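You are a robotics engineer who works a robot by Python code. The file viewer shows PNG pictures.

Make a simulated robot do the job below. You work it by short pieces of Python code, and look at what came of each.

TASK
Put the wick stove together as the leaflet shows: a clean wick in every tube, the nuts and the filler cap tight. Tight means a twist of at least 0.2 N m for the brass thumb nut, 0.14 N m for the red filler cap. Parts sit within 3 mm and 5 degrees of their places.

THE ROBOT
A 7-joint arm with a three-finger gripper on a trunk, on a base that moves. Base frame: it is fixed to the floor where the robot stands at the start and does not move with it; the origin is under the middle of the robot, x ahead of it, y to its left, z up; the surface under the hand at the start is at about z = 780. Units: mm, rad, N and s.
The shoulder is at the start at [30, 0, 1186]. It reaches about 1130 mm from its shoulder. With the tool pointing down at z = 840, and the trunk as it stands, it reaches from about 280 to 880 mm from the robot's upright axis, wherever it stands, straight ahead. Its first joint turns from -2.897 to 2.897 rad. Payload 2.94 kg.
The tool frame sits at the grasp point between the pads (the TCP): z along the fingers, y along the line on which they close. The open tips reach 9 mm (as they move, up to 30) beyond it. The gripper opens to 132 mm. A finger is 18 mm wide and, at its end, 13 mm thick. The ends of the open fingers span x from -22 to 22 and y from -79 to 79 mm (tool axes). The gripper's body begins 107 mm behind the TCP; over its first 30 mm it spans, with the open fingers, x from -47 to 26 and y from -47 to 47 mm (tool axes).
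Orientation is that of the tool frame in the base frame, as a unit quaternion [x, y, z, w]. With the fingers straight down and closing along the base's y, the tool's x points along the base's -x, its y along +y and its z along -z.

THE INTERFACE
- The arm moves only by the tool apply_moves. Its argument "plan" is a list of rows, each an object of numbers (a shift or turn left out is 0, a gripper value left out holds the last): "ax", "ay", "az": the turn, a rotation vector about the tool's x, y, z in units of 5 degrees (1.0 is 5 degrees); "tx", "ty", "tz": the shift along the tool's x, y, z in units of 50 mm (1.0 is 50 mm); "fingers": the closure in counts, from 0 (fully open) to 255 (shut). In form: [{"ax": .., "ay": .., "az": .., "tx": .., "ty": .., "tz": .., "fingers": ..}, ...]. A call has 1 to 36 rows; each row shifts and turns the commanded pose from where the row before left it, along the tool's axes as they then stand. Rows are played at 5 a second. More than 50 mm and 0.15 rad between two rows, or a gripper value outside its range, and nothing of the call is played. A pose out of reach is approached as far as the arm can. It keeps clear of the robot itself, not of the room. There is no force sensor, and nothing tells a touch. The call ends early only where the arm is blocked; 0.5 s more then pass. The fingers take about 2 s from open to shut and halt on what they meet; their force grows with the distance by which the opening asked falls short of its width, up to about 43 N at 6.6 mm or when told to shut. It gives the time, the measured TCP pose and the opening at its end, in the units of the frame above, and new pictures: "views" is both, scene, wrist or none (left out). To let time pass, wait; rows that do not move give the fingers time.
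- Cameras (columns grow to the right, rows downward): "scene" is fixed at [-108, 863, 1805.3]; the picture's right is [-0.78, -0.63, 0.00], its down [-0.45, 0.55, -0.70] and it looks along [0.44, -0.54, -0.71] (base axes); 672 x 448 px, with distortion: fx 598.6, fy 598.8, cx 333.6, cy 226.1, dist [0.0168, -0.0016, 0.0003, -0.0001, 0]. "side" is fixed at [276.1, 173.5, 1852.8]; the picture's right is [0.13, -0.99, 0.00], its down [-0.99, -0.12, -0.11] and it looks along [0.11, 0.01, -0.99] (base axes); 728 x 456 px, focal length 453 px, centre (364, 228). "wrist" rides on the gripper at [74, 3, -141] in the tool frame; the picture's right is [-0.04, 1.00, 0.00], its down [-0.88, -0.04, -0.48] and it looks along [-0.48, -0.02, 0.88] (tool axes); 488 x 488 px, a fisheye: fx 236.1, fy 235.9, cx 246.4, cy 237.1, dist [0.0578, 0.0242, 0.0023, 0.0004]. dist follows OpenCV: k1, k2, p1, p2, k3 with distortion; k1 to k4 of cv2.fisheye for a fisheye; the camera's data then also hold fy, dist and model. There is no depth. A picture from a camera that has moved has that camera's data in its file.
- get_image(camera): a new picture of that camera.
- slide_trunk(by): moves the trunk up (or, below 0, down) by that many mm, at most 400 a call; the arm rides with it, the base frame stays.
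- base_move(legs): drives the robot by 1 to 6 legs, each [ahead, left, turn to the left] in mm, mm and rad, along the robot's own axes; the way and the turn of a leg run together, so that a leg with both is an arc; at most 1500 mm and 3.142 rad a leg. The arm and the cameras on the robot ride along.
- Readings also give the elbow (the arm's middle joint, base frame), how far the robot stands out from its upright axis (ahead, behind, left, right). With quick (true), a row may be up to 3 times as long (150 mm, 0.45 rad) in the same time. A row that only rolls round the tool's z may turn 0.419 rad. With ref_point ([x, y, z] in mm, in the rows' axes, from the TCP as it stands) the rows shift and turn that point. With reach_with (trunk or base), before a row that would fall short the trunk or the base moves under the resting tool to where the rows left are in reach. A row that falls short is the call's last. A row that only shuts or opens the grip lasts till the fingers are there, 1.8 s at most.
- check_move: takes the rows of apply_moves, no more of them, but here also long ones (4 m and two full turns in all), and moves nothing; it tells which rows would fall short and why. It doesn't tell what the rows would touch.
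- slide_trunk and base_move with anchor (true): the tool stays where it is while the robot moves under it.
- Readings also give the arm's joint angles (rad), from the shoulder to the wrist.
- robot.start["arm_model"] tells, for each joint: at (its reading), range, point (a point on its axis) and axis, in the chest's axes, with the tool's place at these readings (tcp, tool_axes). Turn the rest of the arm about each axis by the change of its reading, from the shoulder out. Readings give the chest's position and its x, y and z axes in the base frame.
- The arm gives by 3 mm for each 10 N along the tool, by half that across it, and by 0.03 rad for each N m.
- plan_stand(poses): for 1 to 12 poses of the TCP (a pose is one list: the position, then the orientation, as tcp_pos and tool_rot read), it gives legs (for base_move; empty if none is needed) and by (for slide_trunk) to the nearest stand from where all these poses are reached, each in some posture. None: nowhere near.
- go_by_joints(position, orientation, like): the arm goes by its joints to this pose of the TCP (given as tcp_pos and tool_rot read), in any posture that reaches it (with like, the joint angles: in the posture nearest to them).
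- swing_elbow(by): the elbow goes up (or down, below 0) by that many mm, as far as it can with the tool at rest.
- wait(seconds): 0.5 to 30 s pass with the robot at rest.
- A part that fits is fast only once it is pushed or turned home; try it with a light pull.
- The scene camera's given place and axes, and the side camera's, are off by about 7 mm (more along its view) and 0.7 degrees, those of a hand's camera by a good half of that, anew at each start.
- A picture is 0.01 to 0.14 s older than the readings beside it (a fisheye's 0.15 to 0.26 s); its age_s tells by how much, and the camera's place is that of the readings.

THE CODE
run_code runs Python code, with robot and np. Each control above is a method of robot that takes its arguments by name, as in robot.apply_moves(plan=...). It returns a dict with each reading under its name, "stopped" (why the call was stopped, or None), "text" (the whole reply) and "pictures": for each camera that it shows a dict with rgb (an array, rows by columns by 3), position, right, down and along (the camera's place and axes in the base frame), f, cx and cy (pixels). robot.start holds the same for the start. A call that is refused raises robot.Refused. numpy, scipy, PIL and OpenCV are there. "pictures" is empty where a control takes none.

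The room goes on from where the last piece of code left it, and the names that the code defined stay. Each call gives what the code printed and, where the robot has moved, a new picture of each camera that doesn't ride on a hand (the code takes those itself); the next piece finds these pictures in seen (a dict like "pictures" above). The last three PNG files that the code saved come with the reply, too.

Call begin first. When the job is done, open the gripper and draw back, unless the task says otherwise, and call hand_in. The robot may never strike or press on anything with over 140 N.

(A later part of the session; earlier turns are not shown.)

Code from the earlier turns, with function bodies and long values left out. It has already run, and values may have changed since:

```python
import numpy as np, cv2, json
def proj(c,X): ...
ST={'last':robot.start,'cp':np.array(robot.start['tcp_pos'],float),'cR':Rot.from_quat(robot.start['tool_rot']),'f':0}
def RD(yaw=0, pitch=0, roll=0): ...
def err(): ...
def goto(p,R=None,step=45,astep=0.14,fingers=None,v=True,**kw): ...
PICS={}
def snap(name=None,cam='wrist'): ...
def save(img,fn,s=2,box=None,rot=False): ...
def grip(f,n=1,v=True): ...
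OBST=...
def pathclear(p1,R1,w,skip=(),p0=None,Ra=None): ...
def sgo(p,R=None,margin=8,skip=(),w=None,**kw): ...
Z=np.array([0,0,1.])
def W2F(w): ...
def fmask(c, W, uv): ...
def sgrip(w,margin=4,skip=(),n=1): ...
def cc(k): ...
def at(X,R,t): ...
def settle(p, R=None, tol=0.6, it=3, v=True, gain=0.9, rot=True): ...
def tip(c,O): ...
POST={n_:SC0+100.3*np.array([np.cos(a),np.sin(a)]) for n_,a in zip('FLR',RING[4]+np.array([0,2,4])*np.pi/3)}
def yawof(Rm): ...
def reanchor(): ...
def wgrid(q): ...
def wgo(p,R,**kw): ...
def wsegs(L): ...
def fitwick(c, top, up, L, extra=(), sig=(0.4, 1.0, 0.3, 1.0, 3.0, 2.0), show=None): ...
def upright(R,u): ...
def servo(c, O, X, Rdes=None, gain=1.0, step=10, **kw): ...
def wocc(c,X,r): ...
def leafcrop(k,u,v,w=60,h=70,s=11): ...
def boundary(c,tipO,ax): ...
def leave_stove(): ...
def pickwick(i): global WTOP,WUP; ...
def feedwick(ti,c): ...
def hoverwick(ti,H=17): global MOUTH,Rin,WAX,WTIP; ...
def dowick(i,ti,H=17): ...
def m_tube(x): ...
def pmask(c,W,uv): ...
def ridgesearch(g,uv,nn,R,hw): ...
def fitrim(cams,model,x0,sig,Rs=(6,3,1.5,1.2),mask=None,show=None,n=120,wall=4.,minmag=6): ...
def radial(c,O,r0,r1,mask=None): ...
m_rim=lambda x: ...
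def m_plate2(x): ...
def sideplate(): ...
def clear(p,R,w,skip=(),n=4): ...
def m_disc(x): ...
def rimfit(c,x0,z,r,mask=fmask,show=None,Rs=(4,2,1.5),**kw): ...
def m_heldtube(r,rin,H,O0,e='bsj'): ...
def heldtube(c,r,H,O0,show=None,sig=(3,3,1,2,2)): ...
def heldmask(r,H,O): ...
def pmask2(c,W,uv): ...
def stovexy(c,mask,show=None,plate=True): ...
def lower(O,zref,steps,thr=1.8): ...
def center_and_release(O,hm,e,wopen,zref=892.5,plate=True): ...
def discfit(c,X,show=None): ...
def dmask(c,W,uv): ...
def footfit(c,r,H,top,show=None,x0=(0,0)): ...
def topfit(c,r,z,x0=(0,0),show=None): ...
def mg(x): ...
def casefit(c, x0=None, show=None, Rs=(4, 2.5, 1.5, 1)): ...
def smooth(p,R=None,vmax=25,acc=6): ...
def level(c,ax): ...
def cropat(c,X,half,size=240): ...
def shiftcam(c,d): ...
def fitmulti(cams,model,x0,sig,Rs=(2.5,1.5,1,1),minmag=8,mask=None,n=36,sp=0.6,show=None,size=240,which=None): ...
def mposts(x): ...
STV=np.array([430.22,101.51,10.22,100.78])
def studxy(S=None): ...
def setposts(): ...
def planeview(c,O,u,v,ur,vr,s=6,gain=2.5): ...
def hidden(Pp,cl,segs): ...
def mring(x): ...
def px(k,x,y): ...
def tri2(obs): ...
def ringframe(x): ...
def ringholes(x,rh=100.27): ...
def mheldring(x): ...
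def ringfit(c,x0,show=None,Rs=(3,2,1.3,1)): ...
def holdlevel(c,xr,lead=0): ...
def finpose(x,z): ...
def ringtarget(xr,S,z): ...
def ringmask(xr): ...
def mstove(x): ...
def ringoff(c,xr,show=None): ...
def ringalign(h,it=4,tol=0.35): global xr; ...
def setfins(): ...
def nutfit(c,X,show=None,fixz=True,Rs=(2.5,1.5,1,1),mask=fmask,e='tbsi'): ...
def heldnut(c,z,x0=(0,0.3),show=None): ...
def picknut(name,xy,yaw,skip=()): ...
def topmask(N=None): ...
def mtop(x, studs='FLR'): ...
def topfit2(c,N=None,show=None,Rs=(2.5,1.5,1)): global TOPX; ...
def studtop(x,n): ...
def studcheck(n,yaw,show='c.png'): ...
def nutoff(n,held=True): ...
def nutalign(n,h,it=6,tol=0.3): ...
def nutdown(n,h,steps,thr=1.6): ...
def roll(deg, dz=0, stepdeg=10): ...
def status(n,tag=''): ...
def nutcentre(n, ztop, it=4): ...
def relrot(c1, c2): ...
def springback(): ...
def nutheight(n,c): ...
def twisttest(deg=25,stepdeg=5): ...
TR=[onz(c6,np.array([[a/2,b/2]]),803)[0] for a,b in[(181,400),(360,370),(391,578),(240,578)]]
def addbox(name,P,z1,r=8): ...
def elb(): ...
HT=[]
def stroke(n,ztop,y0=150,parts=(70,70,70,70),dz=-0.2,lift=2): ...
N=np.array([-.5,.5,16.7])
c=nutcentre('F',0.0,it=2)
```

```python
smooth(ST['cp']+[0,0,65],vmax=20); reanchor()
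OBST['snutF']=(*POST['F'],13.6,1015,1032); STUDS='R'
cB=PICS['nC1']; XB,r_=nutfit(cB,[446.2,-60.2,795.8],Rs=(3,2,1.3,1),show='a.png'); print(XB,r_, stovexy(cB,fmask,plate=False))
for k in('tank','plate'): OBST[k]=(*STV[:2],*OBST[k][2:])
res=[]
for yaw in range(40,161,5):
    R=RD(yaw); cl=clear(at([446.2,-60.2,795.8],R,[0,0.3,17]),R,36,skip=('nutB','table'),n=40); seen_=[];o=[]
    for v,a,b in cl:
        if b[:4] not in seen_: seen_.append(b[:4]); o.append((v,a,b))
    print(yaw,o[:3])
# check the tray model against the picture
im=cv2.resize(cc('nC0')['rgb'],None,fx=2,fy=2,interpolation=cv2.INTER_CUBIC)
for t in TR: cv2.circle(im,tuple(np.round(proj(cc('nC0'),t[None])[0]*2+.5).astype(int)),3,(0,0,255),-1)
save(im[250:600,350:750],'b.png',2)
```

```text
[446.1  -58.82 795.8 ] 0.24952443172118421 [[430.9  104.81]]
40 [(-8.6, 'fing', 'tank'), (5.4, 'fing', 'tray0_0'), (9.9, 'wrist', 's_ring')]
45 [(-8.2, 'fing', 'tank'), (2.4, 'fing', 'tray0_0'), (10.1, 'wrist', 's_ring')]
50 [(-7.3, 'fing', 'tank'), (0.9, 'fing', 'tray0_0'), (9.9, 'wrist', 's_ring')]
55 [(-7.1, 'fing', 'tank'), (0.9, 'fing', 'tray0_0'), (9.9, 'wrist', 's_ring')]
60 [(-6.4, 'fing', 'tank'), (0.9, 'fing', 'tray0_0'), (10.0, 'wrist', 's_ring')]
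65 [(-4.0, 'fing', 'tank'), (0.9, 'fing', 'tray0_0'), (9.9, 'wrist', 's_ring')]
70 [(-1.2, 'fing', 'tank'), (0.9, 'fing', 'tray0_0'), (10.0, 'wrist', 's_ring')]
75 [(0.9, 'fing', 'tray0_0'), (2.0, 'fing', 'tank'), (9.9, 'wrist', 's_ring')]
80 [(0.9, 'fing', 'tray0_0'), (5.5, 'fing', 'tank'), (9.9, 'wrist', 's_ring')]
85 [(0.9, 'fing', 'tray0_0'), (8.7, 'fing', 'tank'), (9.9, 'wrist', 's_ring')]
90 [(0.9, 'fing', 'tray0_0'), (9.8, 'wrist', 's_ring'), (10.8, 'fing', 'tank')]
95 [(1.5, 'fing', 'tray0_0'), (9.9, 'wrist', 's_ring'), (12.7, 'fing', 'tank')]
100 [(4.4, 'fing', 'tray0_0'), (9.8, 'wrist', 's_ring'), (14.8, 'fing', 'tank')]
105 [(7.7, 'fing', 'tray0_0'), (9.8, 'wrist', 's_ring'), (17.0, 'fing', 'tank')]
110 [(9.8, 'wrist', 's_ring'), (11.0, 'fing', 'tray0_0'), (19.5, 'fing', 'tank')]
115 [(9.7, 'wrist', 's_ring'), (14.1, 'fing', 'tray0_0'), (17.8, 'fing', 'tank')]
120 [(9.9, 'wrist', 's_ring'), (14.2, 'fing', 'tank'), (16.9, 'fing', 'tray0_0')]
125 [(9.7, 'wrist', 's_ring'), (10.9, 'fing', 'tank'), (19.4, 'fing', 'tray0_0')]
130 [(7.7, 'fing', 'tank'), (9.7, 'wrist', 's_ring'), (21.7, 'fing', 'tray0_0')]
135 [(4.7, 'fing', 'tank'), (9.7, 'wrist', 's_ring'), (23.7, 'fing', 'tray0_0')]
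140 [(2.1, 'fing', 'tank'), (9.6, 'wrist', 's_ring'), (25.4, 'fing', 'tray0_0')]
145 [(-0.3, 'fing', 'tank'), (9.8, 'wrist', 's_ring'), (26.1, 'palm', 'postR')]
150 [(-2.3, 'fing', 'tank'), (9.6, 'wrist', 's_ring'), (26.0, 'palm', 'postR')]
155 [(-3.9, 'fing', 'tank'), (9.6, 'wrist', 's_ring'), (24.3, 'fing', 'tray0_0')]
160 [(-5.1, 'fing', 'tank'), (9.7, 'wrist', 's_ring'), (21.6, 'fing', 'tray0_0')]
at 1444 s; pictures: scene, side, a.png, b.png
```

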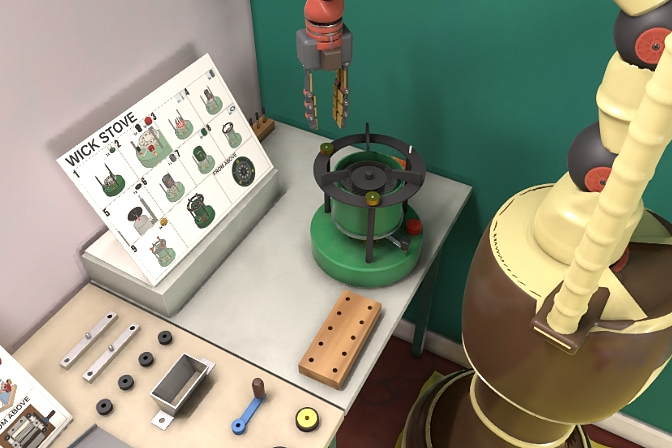

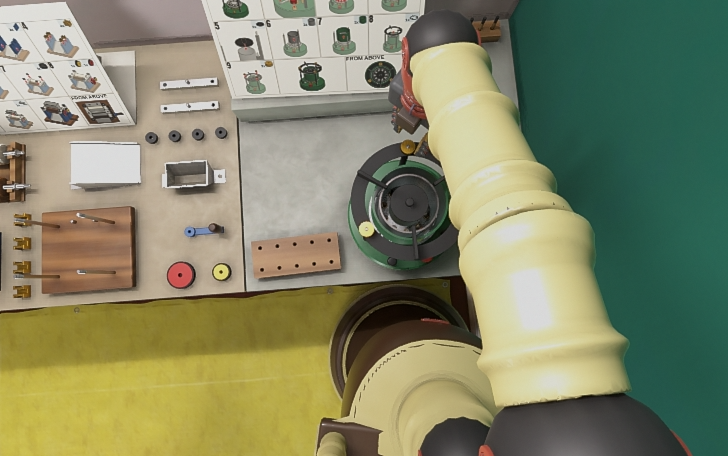

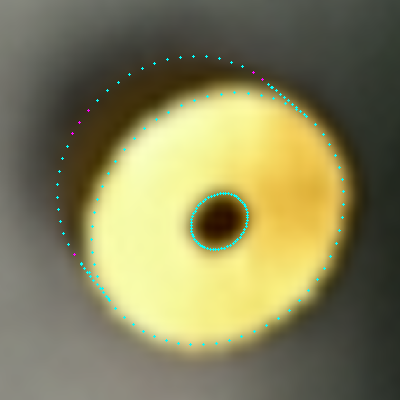

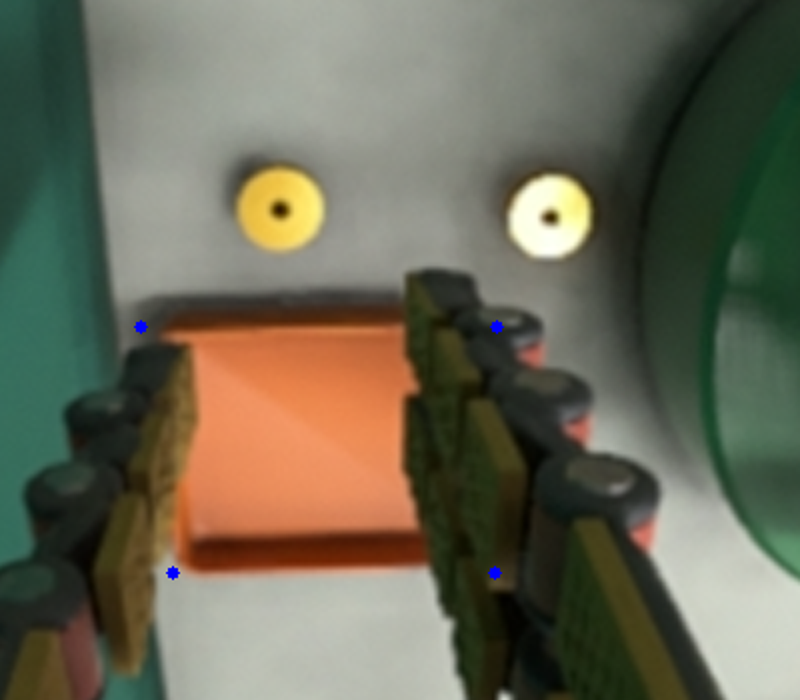

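```python
R=RD(117); sgo([480,0,1125],R); sgrip(37); sgo([440,-88,1110],R); sgo([440,-88,900],R,step=30); reanchor()
sgo([440,-88,836],R,step=15); c=settle([440,-88,836],R,tol=1.0,it=1); print('elbow-wall',elb())
XB,r_=nutfit(c,[446.2,-60.2,795.8],Rs=(3,2,1.3,1),show='a.png'); print(XB,r_)
print(pathclear(np.array([*XB[:2],834]),R,37), clear(at(XB,R,[0,.3,17]),R,37,skip=('nutB','table')))
save(c['rgb'],'b.png',2)
```

```text
clear (44.2, 'tips', 'fin2_102', np.float64(0.45))
t 1445.3 tcp [478.7, -0.7, 1124.9] err [-1.3 -0.7 -0.1] [ 0.14 -0.22  0.23] w 41.4
grip 184 w 40.5 t 1446.9
clear (32.0, 'cam', 'wall', np.float64(1.0))
t 1448.1 tcp [441.2, -89.9, 1110.6] err [ 1.2 -1.9  0.6] [0.   0.   0.33] w 37.4
clear (26.0, 'palm', 's_ring', np.float64(1.0))
t 1450.5 tcp [441.5, -86.9, 899.9] err [ 1.5  1.1 -0.1] [ 0.   -0.    0.33] w 37.4
clear (10.1, 'tips', 'nutB', np.float64(1.0))
t 1452.5 tcp [441.1, -90.2, 835.4] err [ 1.1 -2.2 -0.6] [0.   0.   0.33] w 37.4
 settle 0 [-1.66  1.89  0.32] [ 0.01  0.03 -0.29]
 settle 1 [-0.21 -0.58 -0.38] [ 0.07 -0.18  0.15]
elbow-wall 189
[446.47 -60.04 795.8 ] 0.15479441843982364
(8.9, 'tips', 'nutB', np.float64(0.67)) [(9.6, 'wrist', 's_ring'), (15.2, 'fing', 'tray0_0'), (16.2, 'fing', 'tank'), (17.2, 'tips', 'tray0_0')]
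at 1454 s; pictures: scene, side, a.png, b.png
```

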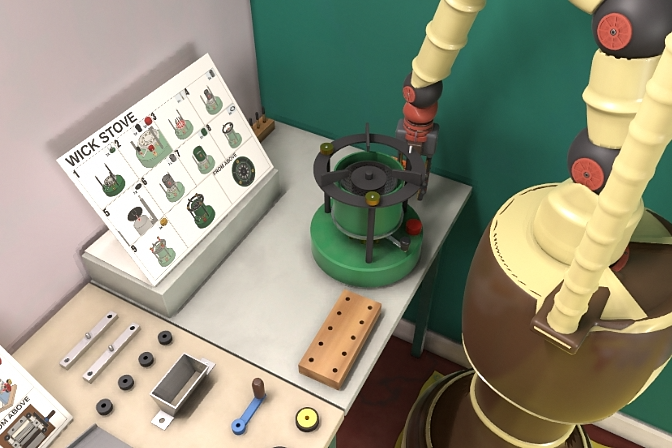

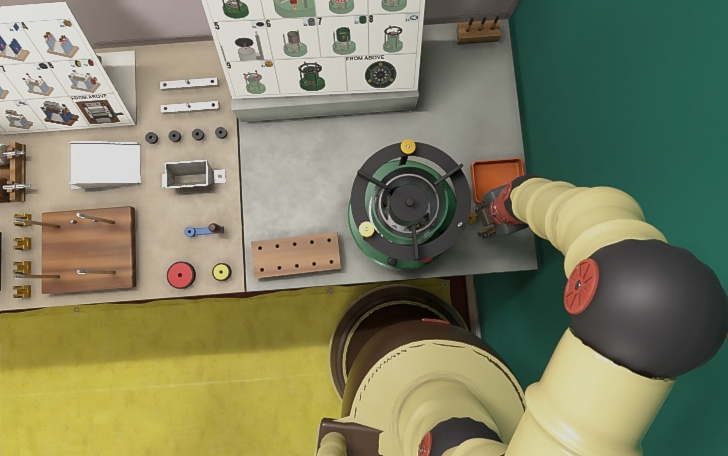

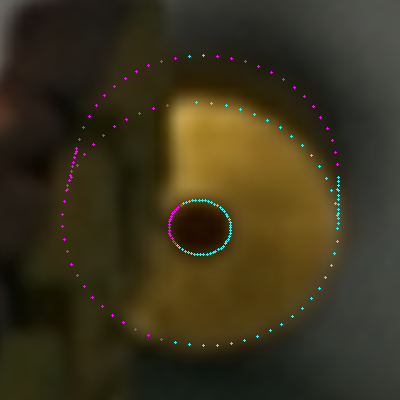

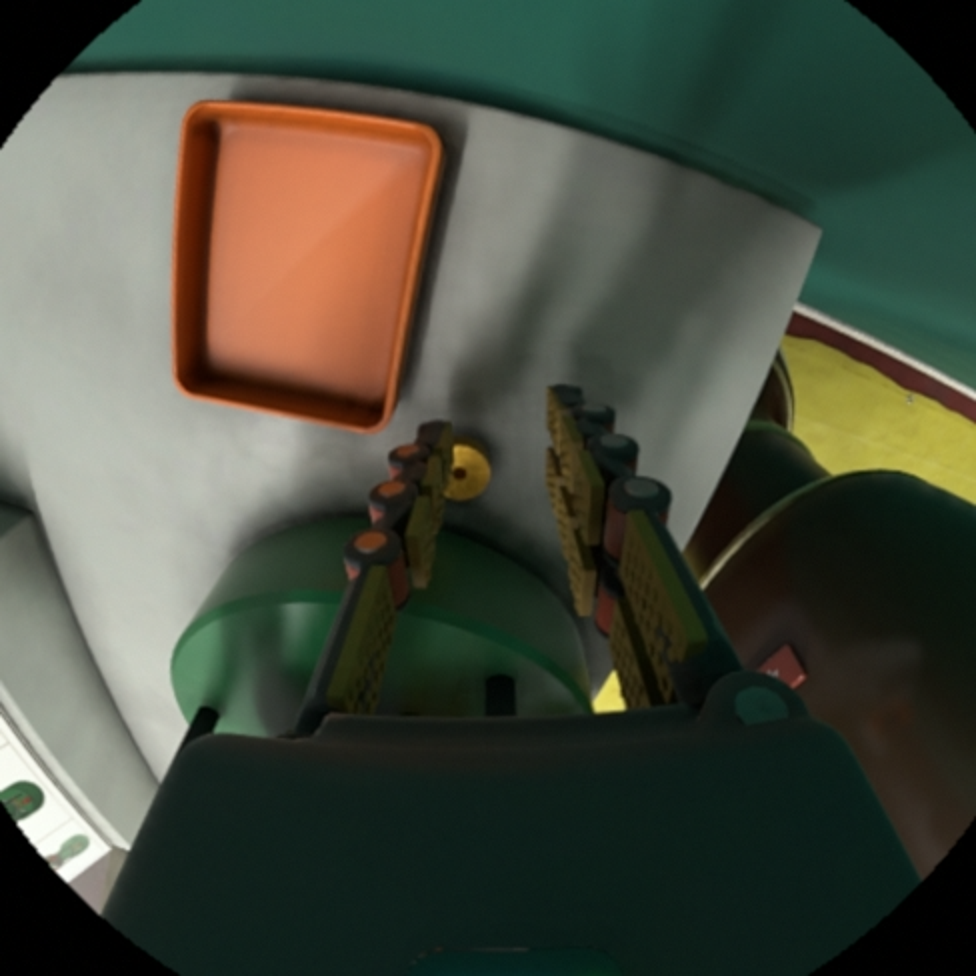

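```python
X=XB.copy(); servo(c,[0,.3,36],X,R,step=7); ST['last']=robot.wait(seconds=0.5); c=cc(snap()); X,r_=nutfit(c,X); q=(X-c['tp'])@c['tR']; print('in tool',q,'defl',c['tp']-ST['cp'])
assert abs(q[0])<3 and abs(q[1])<2.5
servo(c,[0,0.3,22],X,R,step=6); ST['last']=robot.wait(seconds=0.5); c=cc(snap()); X,r_=nutfit(c,X); print('in tool',(X-c['tp'])@c['tR'])
for it in range(3):
    servo(c,[0,0.3,17.0],X,R,gain=1 if it==0 else .7,step=5); ST['last']=robot.wait(seconds=0.5); c=cc(snap()); X,r_=nutfit(c,X); q=(X-c['tp'])@c['tR']; tl=np.degrees(c['tR'][:2,2]); print(' in tool',q,'tilt',tl)
    if abs(q[0])<0.6 and abs(q[1]-.3)<1 and abs(q[2]-17)<1: break
grip(W2F(30),0); grip(255,2); ST['last']=robot.wait(seconds=0.5); c=cc(snap()); z=(((X-c['tp'])@c['tR'])[2]+q[2])/2; del OBST['nutB']
smooth(ST['cp']+[0,0,18],vmax=8); smooth(ST['cp']+[-6,-28,3],vmax=10)
ST['last']=robot.wait(seconds=0.5); c=cc(snap()); N,r_=heldnut(c,z,show='a.png'); NB=N+[0,0,15.5]; print('held',N,r_,c['w'])
sgo([*ST['cp'][:2],1115],R,step=30)
```

```text
in tool [ 0.5  -0.62 36.6 ] defl [ 0.7  -0.81  0.69]
in tool [ 0.44  1.03 20.98]
 in tool [-0.96 -0.01 18.99] tilt [ 0.46 -0.18]
 in tool [ 0.33  0.52 16.7 ] tilt [0.01 0.17]
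grip 197 w 29.7 t 1460.3
grip 255 w 25.8 t 1461.4
held [ 0.66  0.41 16.37] 0.14317655943095728 25.8
clear (17.2, 'tips', 'tray0_0', np.float64(0.0))
t 1467.4 tcp [438.8, -87.8, 1114.8] err [-0.87 -1.07 -0.2 ] [ 0.2  -0.12 -0.34] w 25.8
at 1467 s; pictures: scene, side, a.png
```

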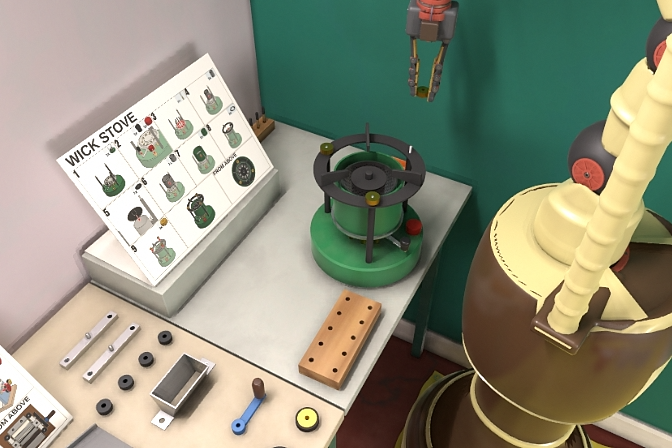

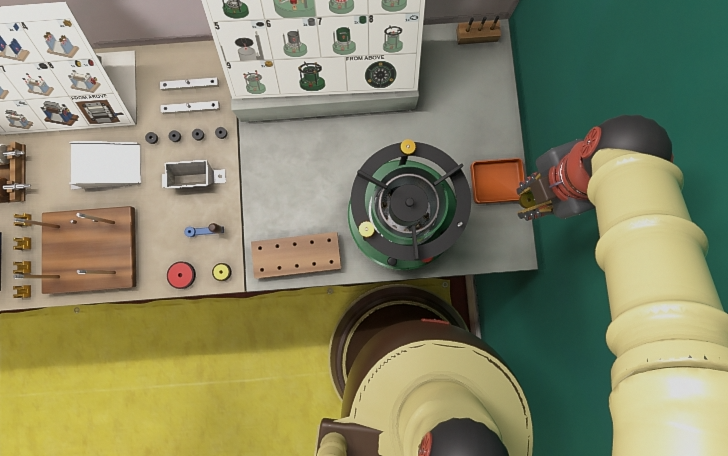

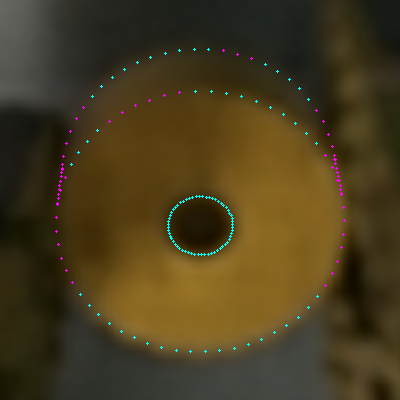

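```python
sgo([405,-5,1112],RD(135)); sgo(at([*POST['R'],1075],RD(150),NB),RD(150)); reanchor(); print(ST['last']['joint angles'])
dS,c=studcheck('R',150); print(dS); topfit2(c,N,show='a.png')
save(c['rgb'],'b.png',2)
```

```text
clear (33.3, 'cam', 'wall', np.float64(0.0))
t 1468.5 tcp [404.0, -4.7, 1111.8] err [-1.   0.3 -0.2] [-0.   -0.   -0.18] w 25.8
clear (46.2, 'tips', 'studR', np.float64(1.0))
t 1469.3 tcp [397.3, 7.0, 1105.9] err [ 1.55 -0.36 -0.97] [ 0.19 -0.17 -0.27] w 25.8
[-0.014, -0.311, 0.522, 2.051, 0.005, 0.876, -2.602]
model [ 395.23    7.93 1030.74] direct [395.24   8.15   2.31] 0.22303175553153468
[0.   0.23 0.  ]
at 1471 s; pictures: scene, side, c.png, a.png, b.png
```

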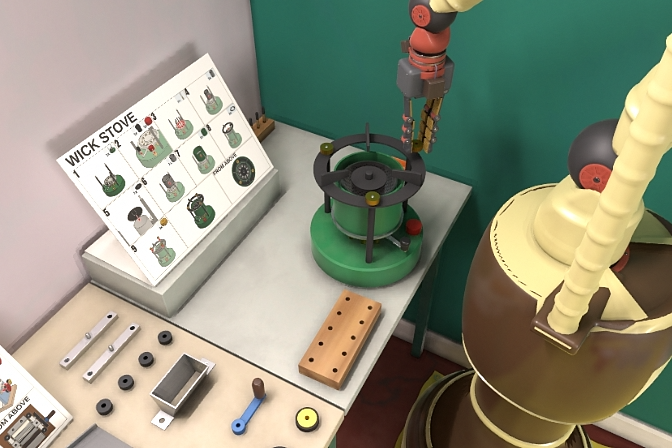

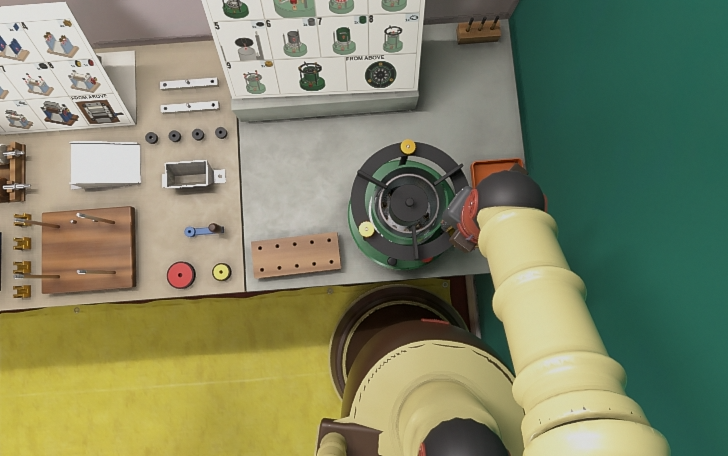

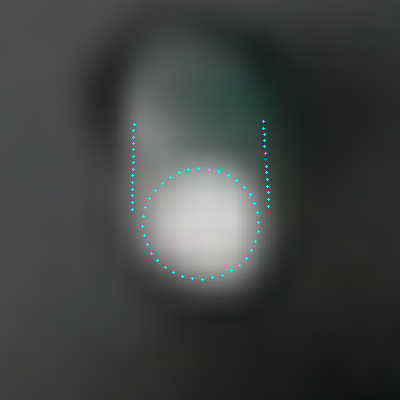

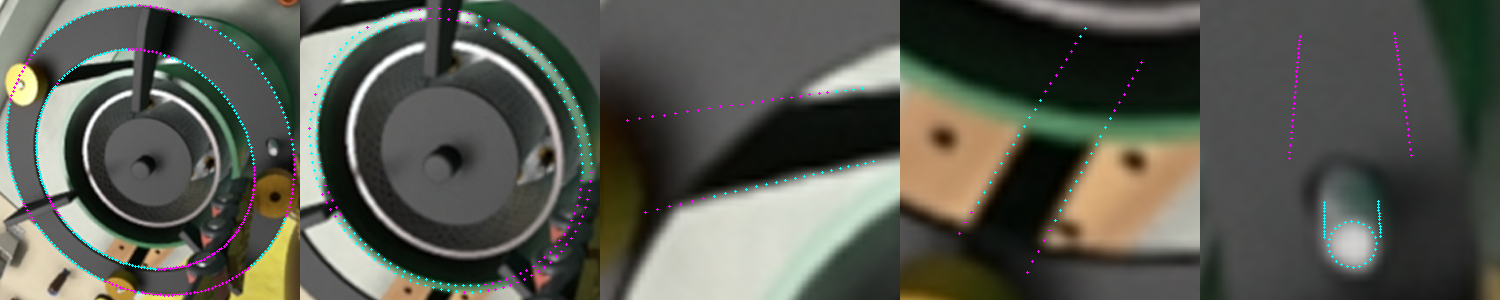

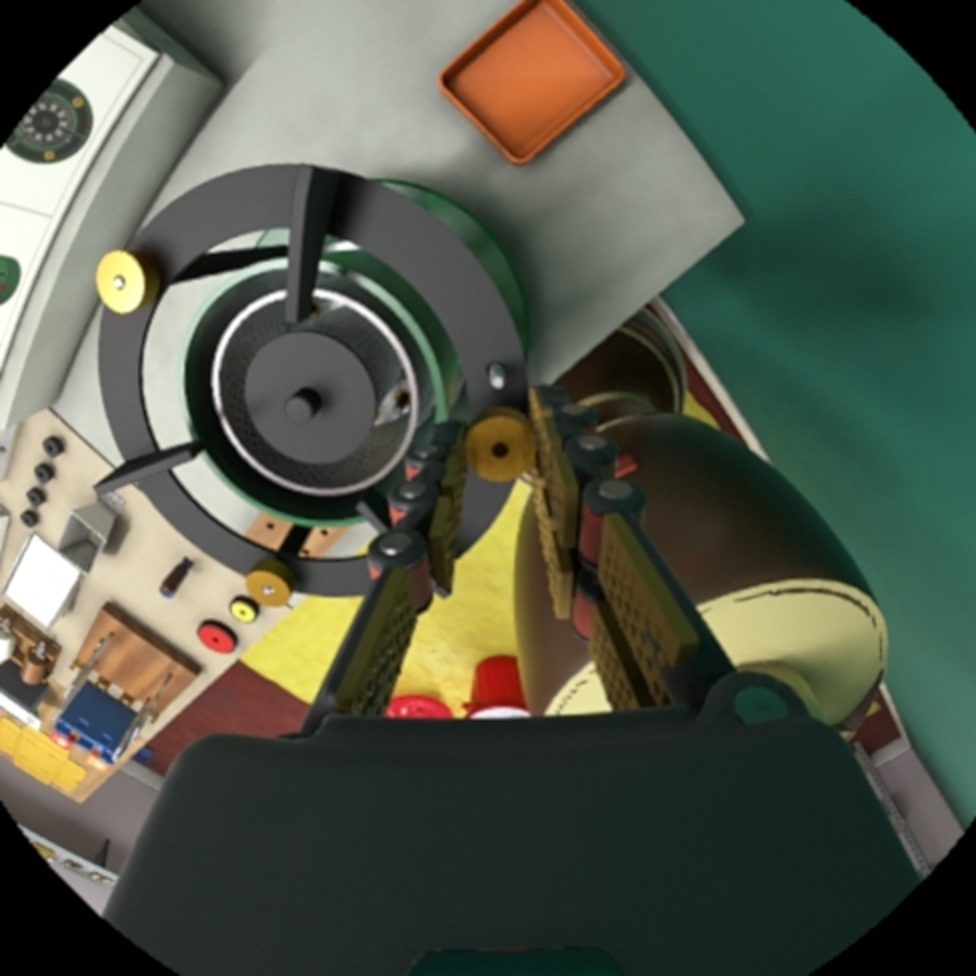

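```python
d,c=nutalign('R',3)
h,d,c=nutdown('R',d[2],[2,1.5,1.5,1.5,2,2,2,2,1.5,1.0,0.8],thr=1.3)
save(cropat(c,tip(c,N),25,400)[0],'a.png',1)
```

```text
0 off [-17.68  10.65   5.74] tilt [-0.13 -0.03]
  1 off [ 0.08 -0.15  3.26] tilt [0.15 0.13]
  cmd 1.3 off [ 0.51 -0.3   0.89] nut [ 0.64  0.37 16.37] 25.8
  cmd -0.2 off [-0.01  0.42 -0.51] nut [ 0.68  0.36 16.37] 25.8
  cmd -1.7 off [ 0.51  0.09 -1.76] nut [ 0.66  0.34 16.37] 25.8
  cmd -3.2 off [-0.09 -0.11 -3.34] nut [ 0.66  0.33 16.37] 25.8
  cmd -5.2 off [ 0.17 -0.23 -5.43] nut [ 0.68  0.33 16.37] 25.8
  cmd -7.2 off [ 0.21  0.26 -7.71] nut [ 0.72  0.36 16.37] 25.8
  cmd -9.2 off [  0.04   0.49 -10.02] nut [ 0.69  0.31 16.37] 25.8
  cmd -11.2 off [  0.16   0.3  -11.54] nut [ 0.67  0.34 16.37] 25.8
  cmd -12.7 off [ -0.06  -0.02 -13.06] nut [ 0.48  0.54 16.37] 25.8
  cmd -13.7 off [ -0.07  -0.02 -13.03] nut [ 0.47  0.64 16.37] 25.8
  cmd -14.5 off [ -0.03  -0.03 -13.01] nut [ 0.53  0.51 16.37] 25.8
  contact
at 1485 s; pictures: scene, side, a.png
```

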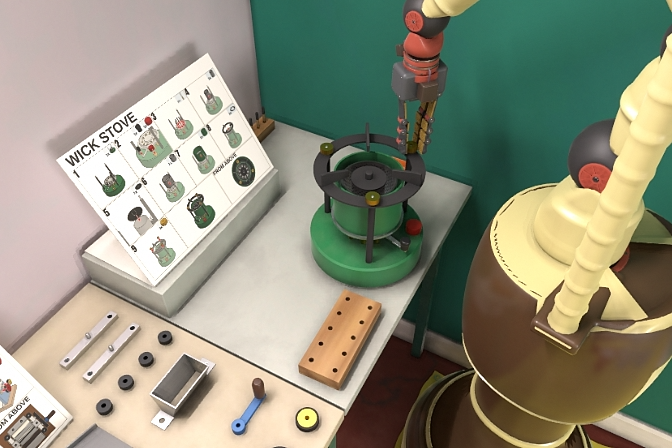

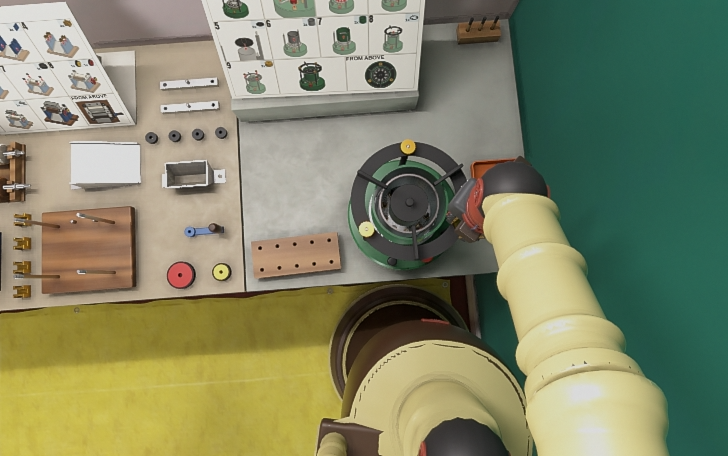

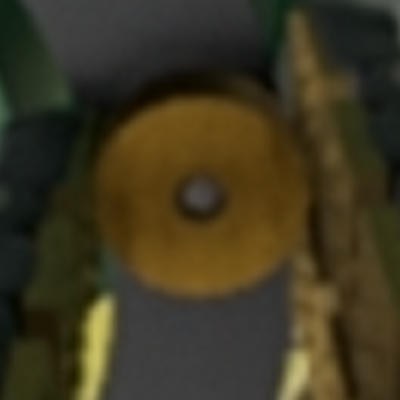

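```python
goto(ST['cp']+[0,0,-0.4],v=False)
for k in range(4):
    roll(-70,dz=-0.2,stepdeg=7); d,c=status('R')
goto(ST['cp']+[0,0,1.5],v=False); HT=[]; N=np.array([-.5,.5,16.7]); NB=N+[0,0,15.5]
_,c=stroke('R',2.0,parts=())
for dg in(8,20,12): twisttest(dg)
grip(W2F(30),0,v=False); grip(255,1,v=False)
for k in range(2):
    roll(-120,dz=-0.35,stepdeg=8); d,c=status('R')
d,c=stroke('R',1.3,parts=(140,140))
```

```text
yaw 80 off [ -0.02   0.04 -13.15] defl [ 1.21 -0.47  2.57] lag 0.45 w 25.8 stove [430.28 101.83  10.07] j7 -1.38
 yaw 10 off [ -0.58   0.34 -13.81] defl [ 1.43 -0.07  2.6 ] lag 0.31 w 25.8 stove [430.34 102.89  10.41] j7 -0.15
 yaw -60 off [ -0.22   0.39 -13.86] defl [ 0.87 -1.07  2.32] lag 0.34 w 25.8 stove [430.5  102.08  10.23] j7 1.07
 yaw -130 off [  0.04   0.54 -13.89] defl [ 0.26 -0.62  2.03] lag 0.41 w 25.8 stove [430.25 101.96  10.2 ] j7 2.29
   centre [ 1.71 -0.17  1.56] nut-stud [ 0.2  -0.02] tilt [ 0.28 -0.19]
   centre [ 0.4  -0.61  0.17] nut-stud [ 0.33 -0.03] tilt [ 0.28 -0.13]
   centre [ 0.41 -0.62  0.17] nut-stud [0.29 0.02] tilt [ 0.28 -0.13]
   centre [-0.26  0.39 -0.17] nut-stud [ 0.05 -0.05] tilt [ 0.29 -0.14]
height [1.75] free defl [-0.36 -0.16  0.76]
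turn 8 to yaw 142: spring-back 0.01 deg (0.00 Nm) readings 0.08 w 25.3 shift [-0.32 -0.72  0.04]
turn 20 to yaw 122: spring-back -0.02 deg (-0.01 Nm) readings -0.02 w 25.5 shift [-0.44 -0.52 -0.44]
turn 12 to yaw 110: spring-back -0.02 deg (-0.01 Nm) readings -0.01 w 25.9 shift [ 0.35 -0.17  0.13]
 yaw -10 off [ -0.05  -0.16 -14.03] defl [-0.17 -1.41  2.31] lag -0.06 w 25.5 stove [431.37 102.19  10.43] j7 0.20
 yaw -130 off [ -0.78   0.16 -14.02] defl [-1.83 -0.5   1.11] lag 0.28 w 25.5 stove [429.99 101.67  10.37] j7 2.29
   centre [-0.45  0.68  2.4 ] nut-stud [ 0.03 -0.12] tilt [ 0.06 -0.08]
   centre [0.2  0.11 0.72] nut-stud [ 0.3  -0.23] tilt [ 0.1 -0.1]
height [1.75, 0.48] free defl [-0.55  0.18  1.39]
 yaw 10 off [ -1.24  -0.2  -14.24] defl [-1.92 -1.22  1.85] lag 0.07 w 25.7 stove [429.86 102.46  10.59] j7 -0.15
 yaw -130 off [ -0.15   0.97 -14.18] defl [-1.33  1.31  1.65] lag 0.41 w 25.7 stove [429.47 102.42  10.29] j7 2.28
at 1548 s; pictures: scene, side, a.png
```

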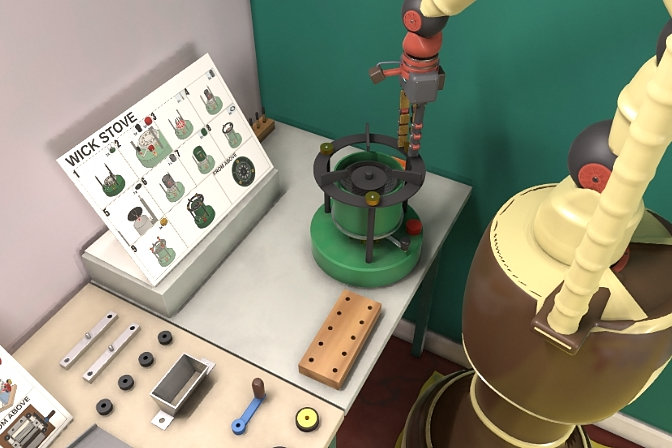

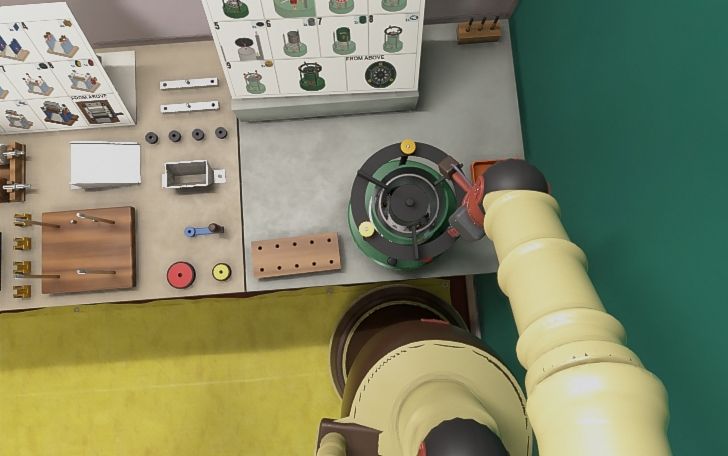

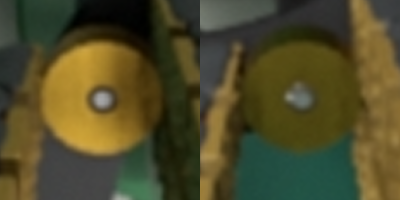

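```python
def tighten(n,ztop,degs,need=3):
    _,c=stroke(n,ztop,parts=()); ok=0
    for dg in degs:
        b=twisttest(dg if ok==0 else 10,stepdeg=7 if ok==0 else 5); ok+=b>0.42
        if ok>=need: return True
    return False
done=tighten('R',0.5,[40]*7); print(done)
```

```text
centre [-0.06  0.35  3.22] nut-stud [ 0.37 -0.09] tilt [ 0.22 -0.19]
   centre [0.44 0.37 1.4 ] nut-stud [ 0.12 -0.12] tilt [ 0.28 -0.2 ]
   centre [-0.94 -0.02 -0.17] nut-stud [ 0.59 -0.25] tilt [ 0.19 -0.18]
   centre [0.27 0.08 0.03] nut-stud [ 0.06 -0.1 ] tilt [ 0.32 -0.17]
height [1.75, 0.48, 0.13] free defl [-0.77  0.5   1.97]
turn 40 to yaw 110: spring-back -0.03 deg (-0.02 Nm) readings -0.02 w 25.4 shift [-0.46  0.81  0.76]
turn 40 to yaw 70: spring-back 0.00 deg (0.00 Nm) readings -0.03 w 25.4 shift [ 0.5   0.59 -0.86]
turn 40 to yaw 30: spring-back 0.00 deg (0.00 Nm) readings -0.0 w 25.5 shift [ 0.11  0.44 -0.13]
turn 40 to yaw -10: spring-back -0.03 deg (-0.02 Nm) readings -0.03 w 25.6 shift [0.33 0.57 0.46]
turn 40 to yaw -50: spring-back 0.01 deg (0.00 Nm) readings 0.0 w 25.7 shift [-0.26  0.12  0.44]
turn 40 to yaw -90: spring-back -0.02 deg (-0.01 Nm) readings -0.04 w 25.6 shift [-0.61  0.12 -0.47]
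turn 40 to yaw -130: spring-back 0.53 deg (0.31 Nm) readings 0.55 w 25.5 shift [-0.53  0.41 -0.38]
False
at 1598 s; pictures: scene, side
```

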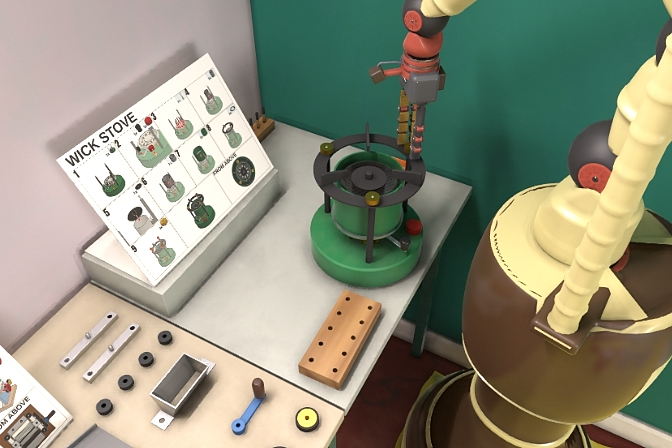

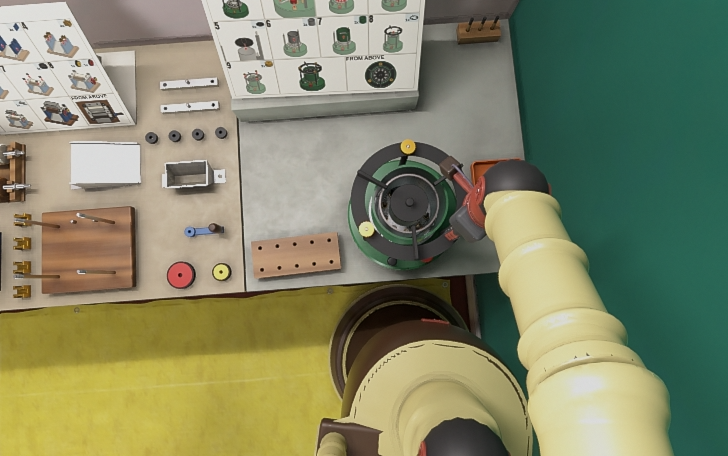

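```python
_,c=stroke('R',0.0,y0=60,parts=())
for dg in(20,3,3,3): twisttest(dg,stepdeg=5 if dg>5 else 1.5)
```

```text
centre [-0.06 -0.81  2.57] nut-stud [ 0.12 -0.6 ] tilt [ 0.13 -0.16]
   centre [0.08 0.16 0.95] nut-stud [ 0.06 -0.72] tilt [ 0.04 -0.17]
   centre [0.08 0.3  0.43] nut-stud [ 0.05 -0.73] tilt [ 0.04 -0.17]
height [1.75, 0.48, 0.13, -1.22] free defl [-0.18 -0.46  2.46]
turn 20 to yaw 40: spring-back 0.07 deg (0.04 Nm) readings 0.03 w 25.6 shift [-0.05 -0.23 -0.63]
turn 3 to yaw 37: spring-back 0.56 deg (0.33 Nm) readings 0.51 w 25.5 shift [ 0.39  0.04 -0.57]
turn 3 to yaw 34: spring-back 0.61 deg (0.36 Nm) readings 0.47 w 25.4 shift [ 0.02 -0.21  0.3 ]
turn 3 to yaw 31: spring-back 0.59 deg (0.34 Nm) readings 0.61 w 25.7 shift [-0.04 -0.35 -0.44]
at 1624 s; pictures: scene, side
```

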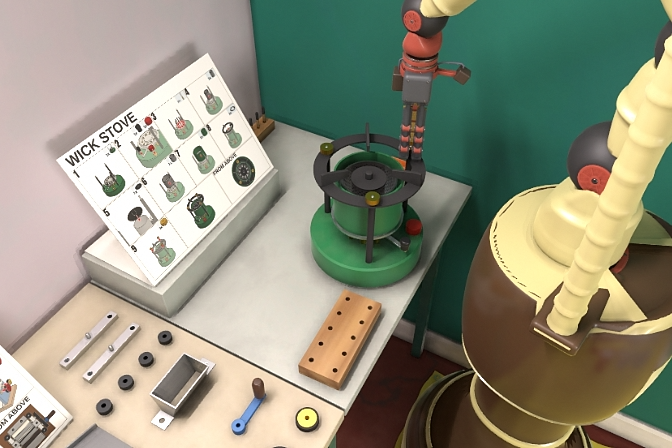

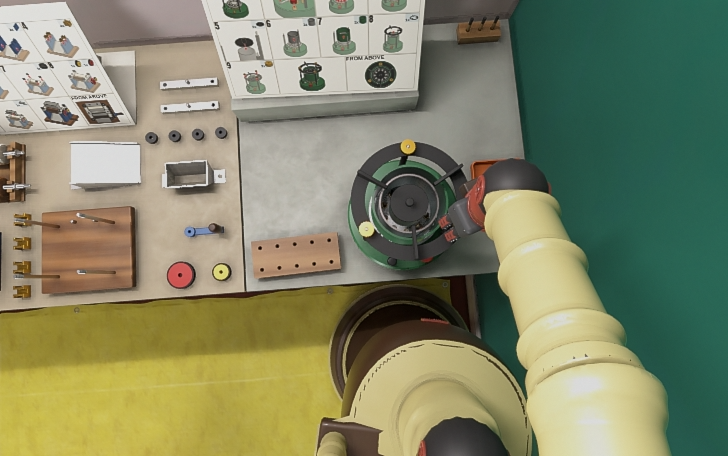

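```python
smooth(ST['cp']+[0,0,60],vmax=20); reanchor(); OBST['snutR']=(*POST['R'],13.6,1015,1032); STUDS=''
STV[:3]=[430.1,102.0,10.2]; setposts()
def recheck(n,yaw):
    R=RD(yaw); sv=OBST.pop('snut'+n); sgo([*POST[n],1108],R); reanchor(); sgo([*POST[n],1072],R)
    ST['last']=robot.wait(seconds=0.5); c=cc(snap()); x=topfit2(c,np.array([-.7,.5,40])); S=studtop(x,n); X,r_=nutfit(c,S,Rs=(3,1.5,1),e='tbs'); print(n,S,X)
    servo(c,[-.5,.5,19],(S+X)/2,R,step=7); c=nutcentre(n,0.0)
    out=[twisttest(3,stepdeg=1.5) for i in range(3)]
    OBST['snut'+n]=sv; return out
o=recheck('L',40)
if min(o)>0.42: smooth(ST['cp']+[0,0,60],vmax=20); reanchor(); o=recheck('F',100)
```

```text
clear (34.8, 'tips', 'fin1_90', np.float64(0.4))
t 1628.1 tcp [363.2, 179.6, 1106.9] err [-1.85  0.62 -1.1 ] [-0.68 -0.49 -0.01] w 41.2
clear (20.1, 'tips', 'studL', np.float64(1.0))
t 1629.3 tcp [364.4, 177.4, 1071.9] err [-0.65 -1.58 -0.1 ] [0.14 0.29 0.13] w 41.2
L [ 365.3   179.05 1030.57] [ 364.63  177.84 1030.57]
   centre [-0.62  0.85  3.28] nut-stud [-0.71 -1.2 ] tilt [0.09 0.28]
   centre [-0.23  0.71  0.61] nut-stud [-0.58 -1.11] tilt [0.12 0.32]
   centre [ 0.17 -0.36  0.11] nut-stud [-0.69 -1.16] tilt [0.09 0.33]
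turn 3 to yaw 37: spring-back 0.56 deg (0.33 Nm) readings 0.48 w 25.7 shift [-0.45  0.   -0.56]
turn 3 to yaw 34: spring-back 0.55 deg (0.32 Nm) readings 0.39 w 25.6 shift [-0.11 -0.03 -0.04]
turn 3 to yaw 31: spring-back 0.56 deg (0.32 Nm) readings 0.54 w 25.4 shift [-0.38  0.12 -0.39]
clear (37.0, 'tips', 'fin0_84', np.float64(0.6))
t 1653.6 tcp [531.2, 118.1, 1107.9] err [ 1.91 -1.75 -0.1 ] [ 0.34 -0.13  0.46] w 41.3
clear (20.1, 'tips', 'studF', np.float64(1.0))
t 1654.8 tcp [528.0, 120.6, 1072.6] err [-1.29  0.75  0.6 ] [-0.01  0.16 -0.34] w 41.3
F [ 529.02  120.47 1032.91] [ 528.53  119.62 1032.91]
   centre [ 0.89 -0.07  1.92] nut-stud [-0.45 -1.04] tilt [ 0.11 -0.25]
   centre [-0.16 -0.13  0.43] nut-stud [-0.46 -0.48] tilt [ 0.05 -0.21]
turn 3 to yaw 97: spring-back 0.63 deg (0.36 Nm) readings 0.48 w 25.6 shift [-0.22 -0.31 -0.35]
turn 3 to yaw 94: spring-back 0.86 deg (0.50 Nm) readings 0.73 w 25.9 shift [-0.3  -0.47 -0.22]
turn 3 to yaw 91: spring-back 0.25 deg (0.15 Nm) readings 0.24 w 25.6 shift [-0.27 -0.33 -0.39]
at 1672 s; pictures: scene, side
```

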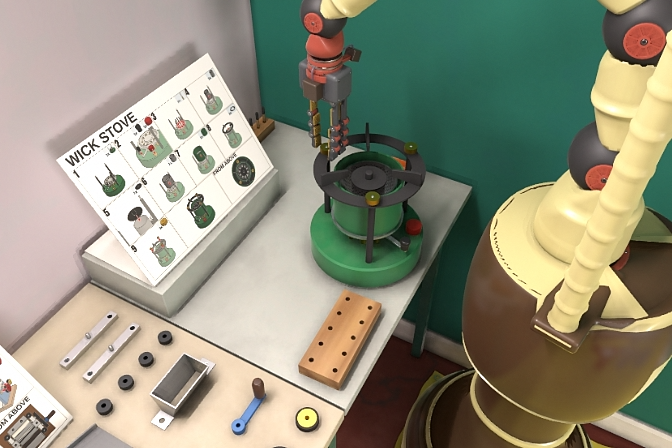

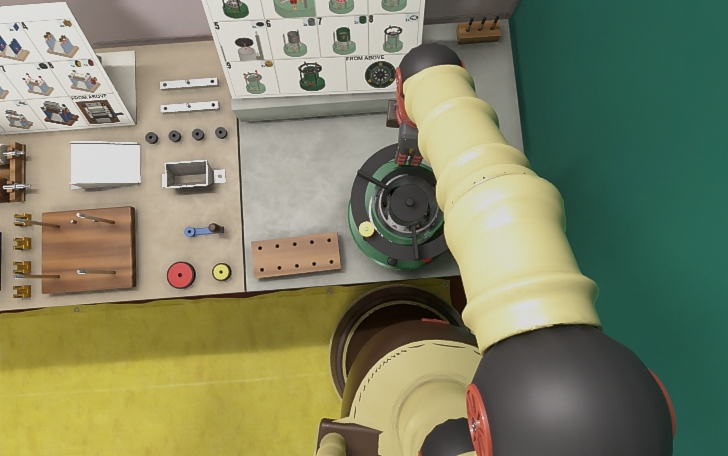

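```python
o=[twisttest(4,stepdeg=2) for i in range(3)]
```

```text
turn 4 to yaw 87: spring-back 0.58 deg (0.34 Nm) readings 0.51 w 25.5 shift [ 1.08 -0.55 -0.4 ]
turn 4 to yaw 83: spring-back 0.51 deg (0.30 Nm) readings 0.55 w 25.8 shift [-0.22 -0.24 -0.37]
turn 4 to yaw 79: spring-back 0.52 deg (0.30 Nm) readings 0.6 w 25.5 shift [0.11 0.19 0.38]
at 1686 s; pictures: scene, side
```

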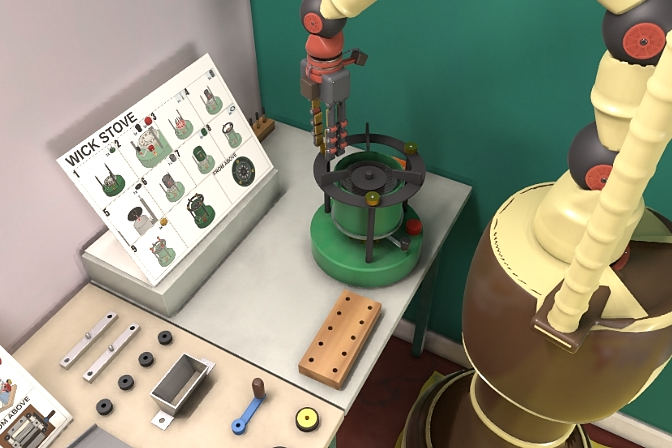

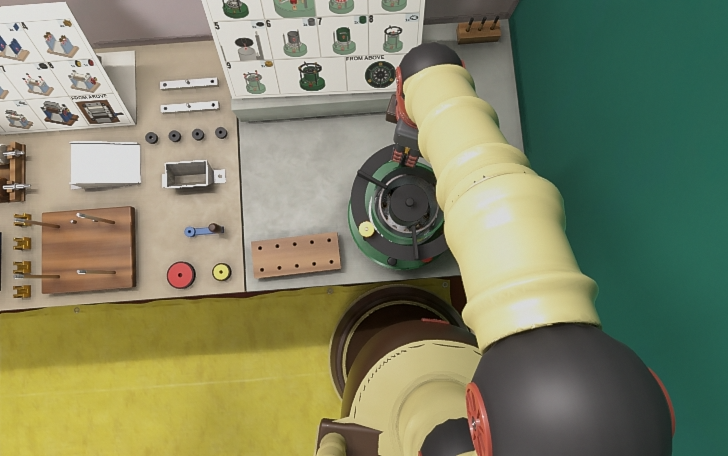

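```python
smooth(ST['cp']+[0,0,70],vmax=20); reanchor(); sgrip(125)
R=RD(10); camoff=R.apply([74,3,0]); sgo(np.array([*STV[:2],1110])-camoff,R); ST['last']=robot.wait(seconds=0.5); c=cc(snap('fin1'))
R2=RD(10,-20); sgo(at([*STV[:2],1250],R2,[74,3,-141]),R2); ST['last']=robot.wait(seconds=0.5); c2=cc(snap('fin2'))
def mall(x):
    M=mtop([*x[:4],x[4],x[5]],'')
    M[1]=(np.array([x[0]+x[6],x[1]+x[7],x[3]]),Z,M[1][2])
    M.append((np.array([x[0]+x[8],x[1]+x[9],x[3]]),Z,[dict(r=58.6,rin=54.6,hollow=True,z0=892.5,z1=986.7,e='ti',n=100)]))
    M.append((np.array([x[0]+x[10],x[1]+x[11],x[3]]),Z,[dict(r=x[12],z0=987,z1=990,e='t',n=80)]))
    for k in range(3):
        a=np.radians(x[2]+120*k); M.append((np.array([x[0]+100.78*np.cos(a),x[1]+100.78*np.sin(a),x[3]+x[13+k]]),Z,[dict(r=13.47,z0=1020,z1=1031.1,e='tbs',n=48)]))
    return M
sv={k:OBST.pop(k) for k in('snutL','snutF','snutR')}
x,sd,dp=fitmulti([c,c2],mall,[*STV[:3],0,.4,.2,.2,.2,0,.8,0,0,36.5,0,0,0],[3,3,1,1]+[2]*8+[2,2,2,2],mask=topmask(),show='a.png',which=(0,1,5,6),size=260); OBST.update(sv)
print('stove',x[:4],'\nring',x[4:6],'casing',x[6:8],'outer',x[8:10],'disc',x[10:13],'nut dz',x[13:])
save(np.hstack([cropat(c_,[*STV[:2],1000],125,700)[0] for c_ in(c,c2)]),'b.png',1)
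```

```text
grip 14 w 124.3 t 1690.5
clear (53.5, 'tips', 'fin0_96', np.float64(1.0))
t 1692.9 tcp [502.3, 111.1, 1109.9] err [-1.2 -0.8 -0.1] [ 0.02 -0.23  0.21] w 124.3
clear (29.6, 'tips', 'fin0_90', np.float64(1.0))
t 1694.4 tcp [450.0, 102.5, 1091.9] err [-1.61 -0.25 -0.29] [-0.05 -0.23  0.15] w 124.3
stove [429.5  101.86  10.19   0.68] 
ring [0.67 0.41] casing [0.24 0.25] outer [-0.1   0.99] disc [-0.14  0.59 36.84] nut dz [-1.21 -1.58 -1.74]
at 1695 s; pictures: scene, side, a.png, b.png
```

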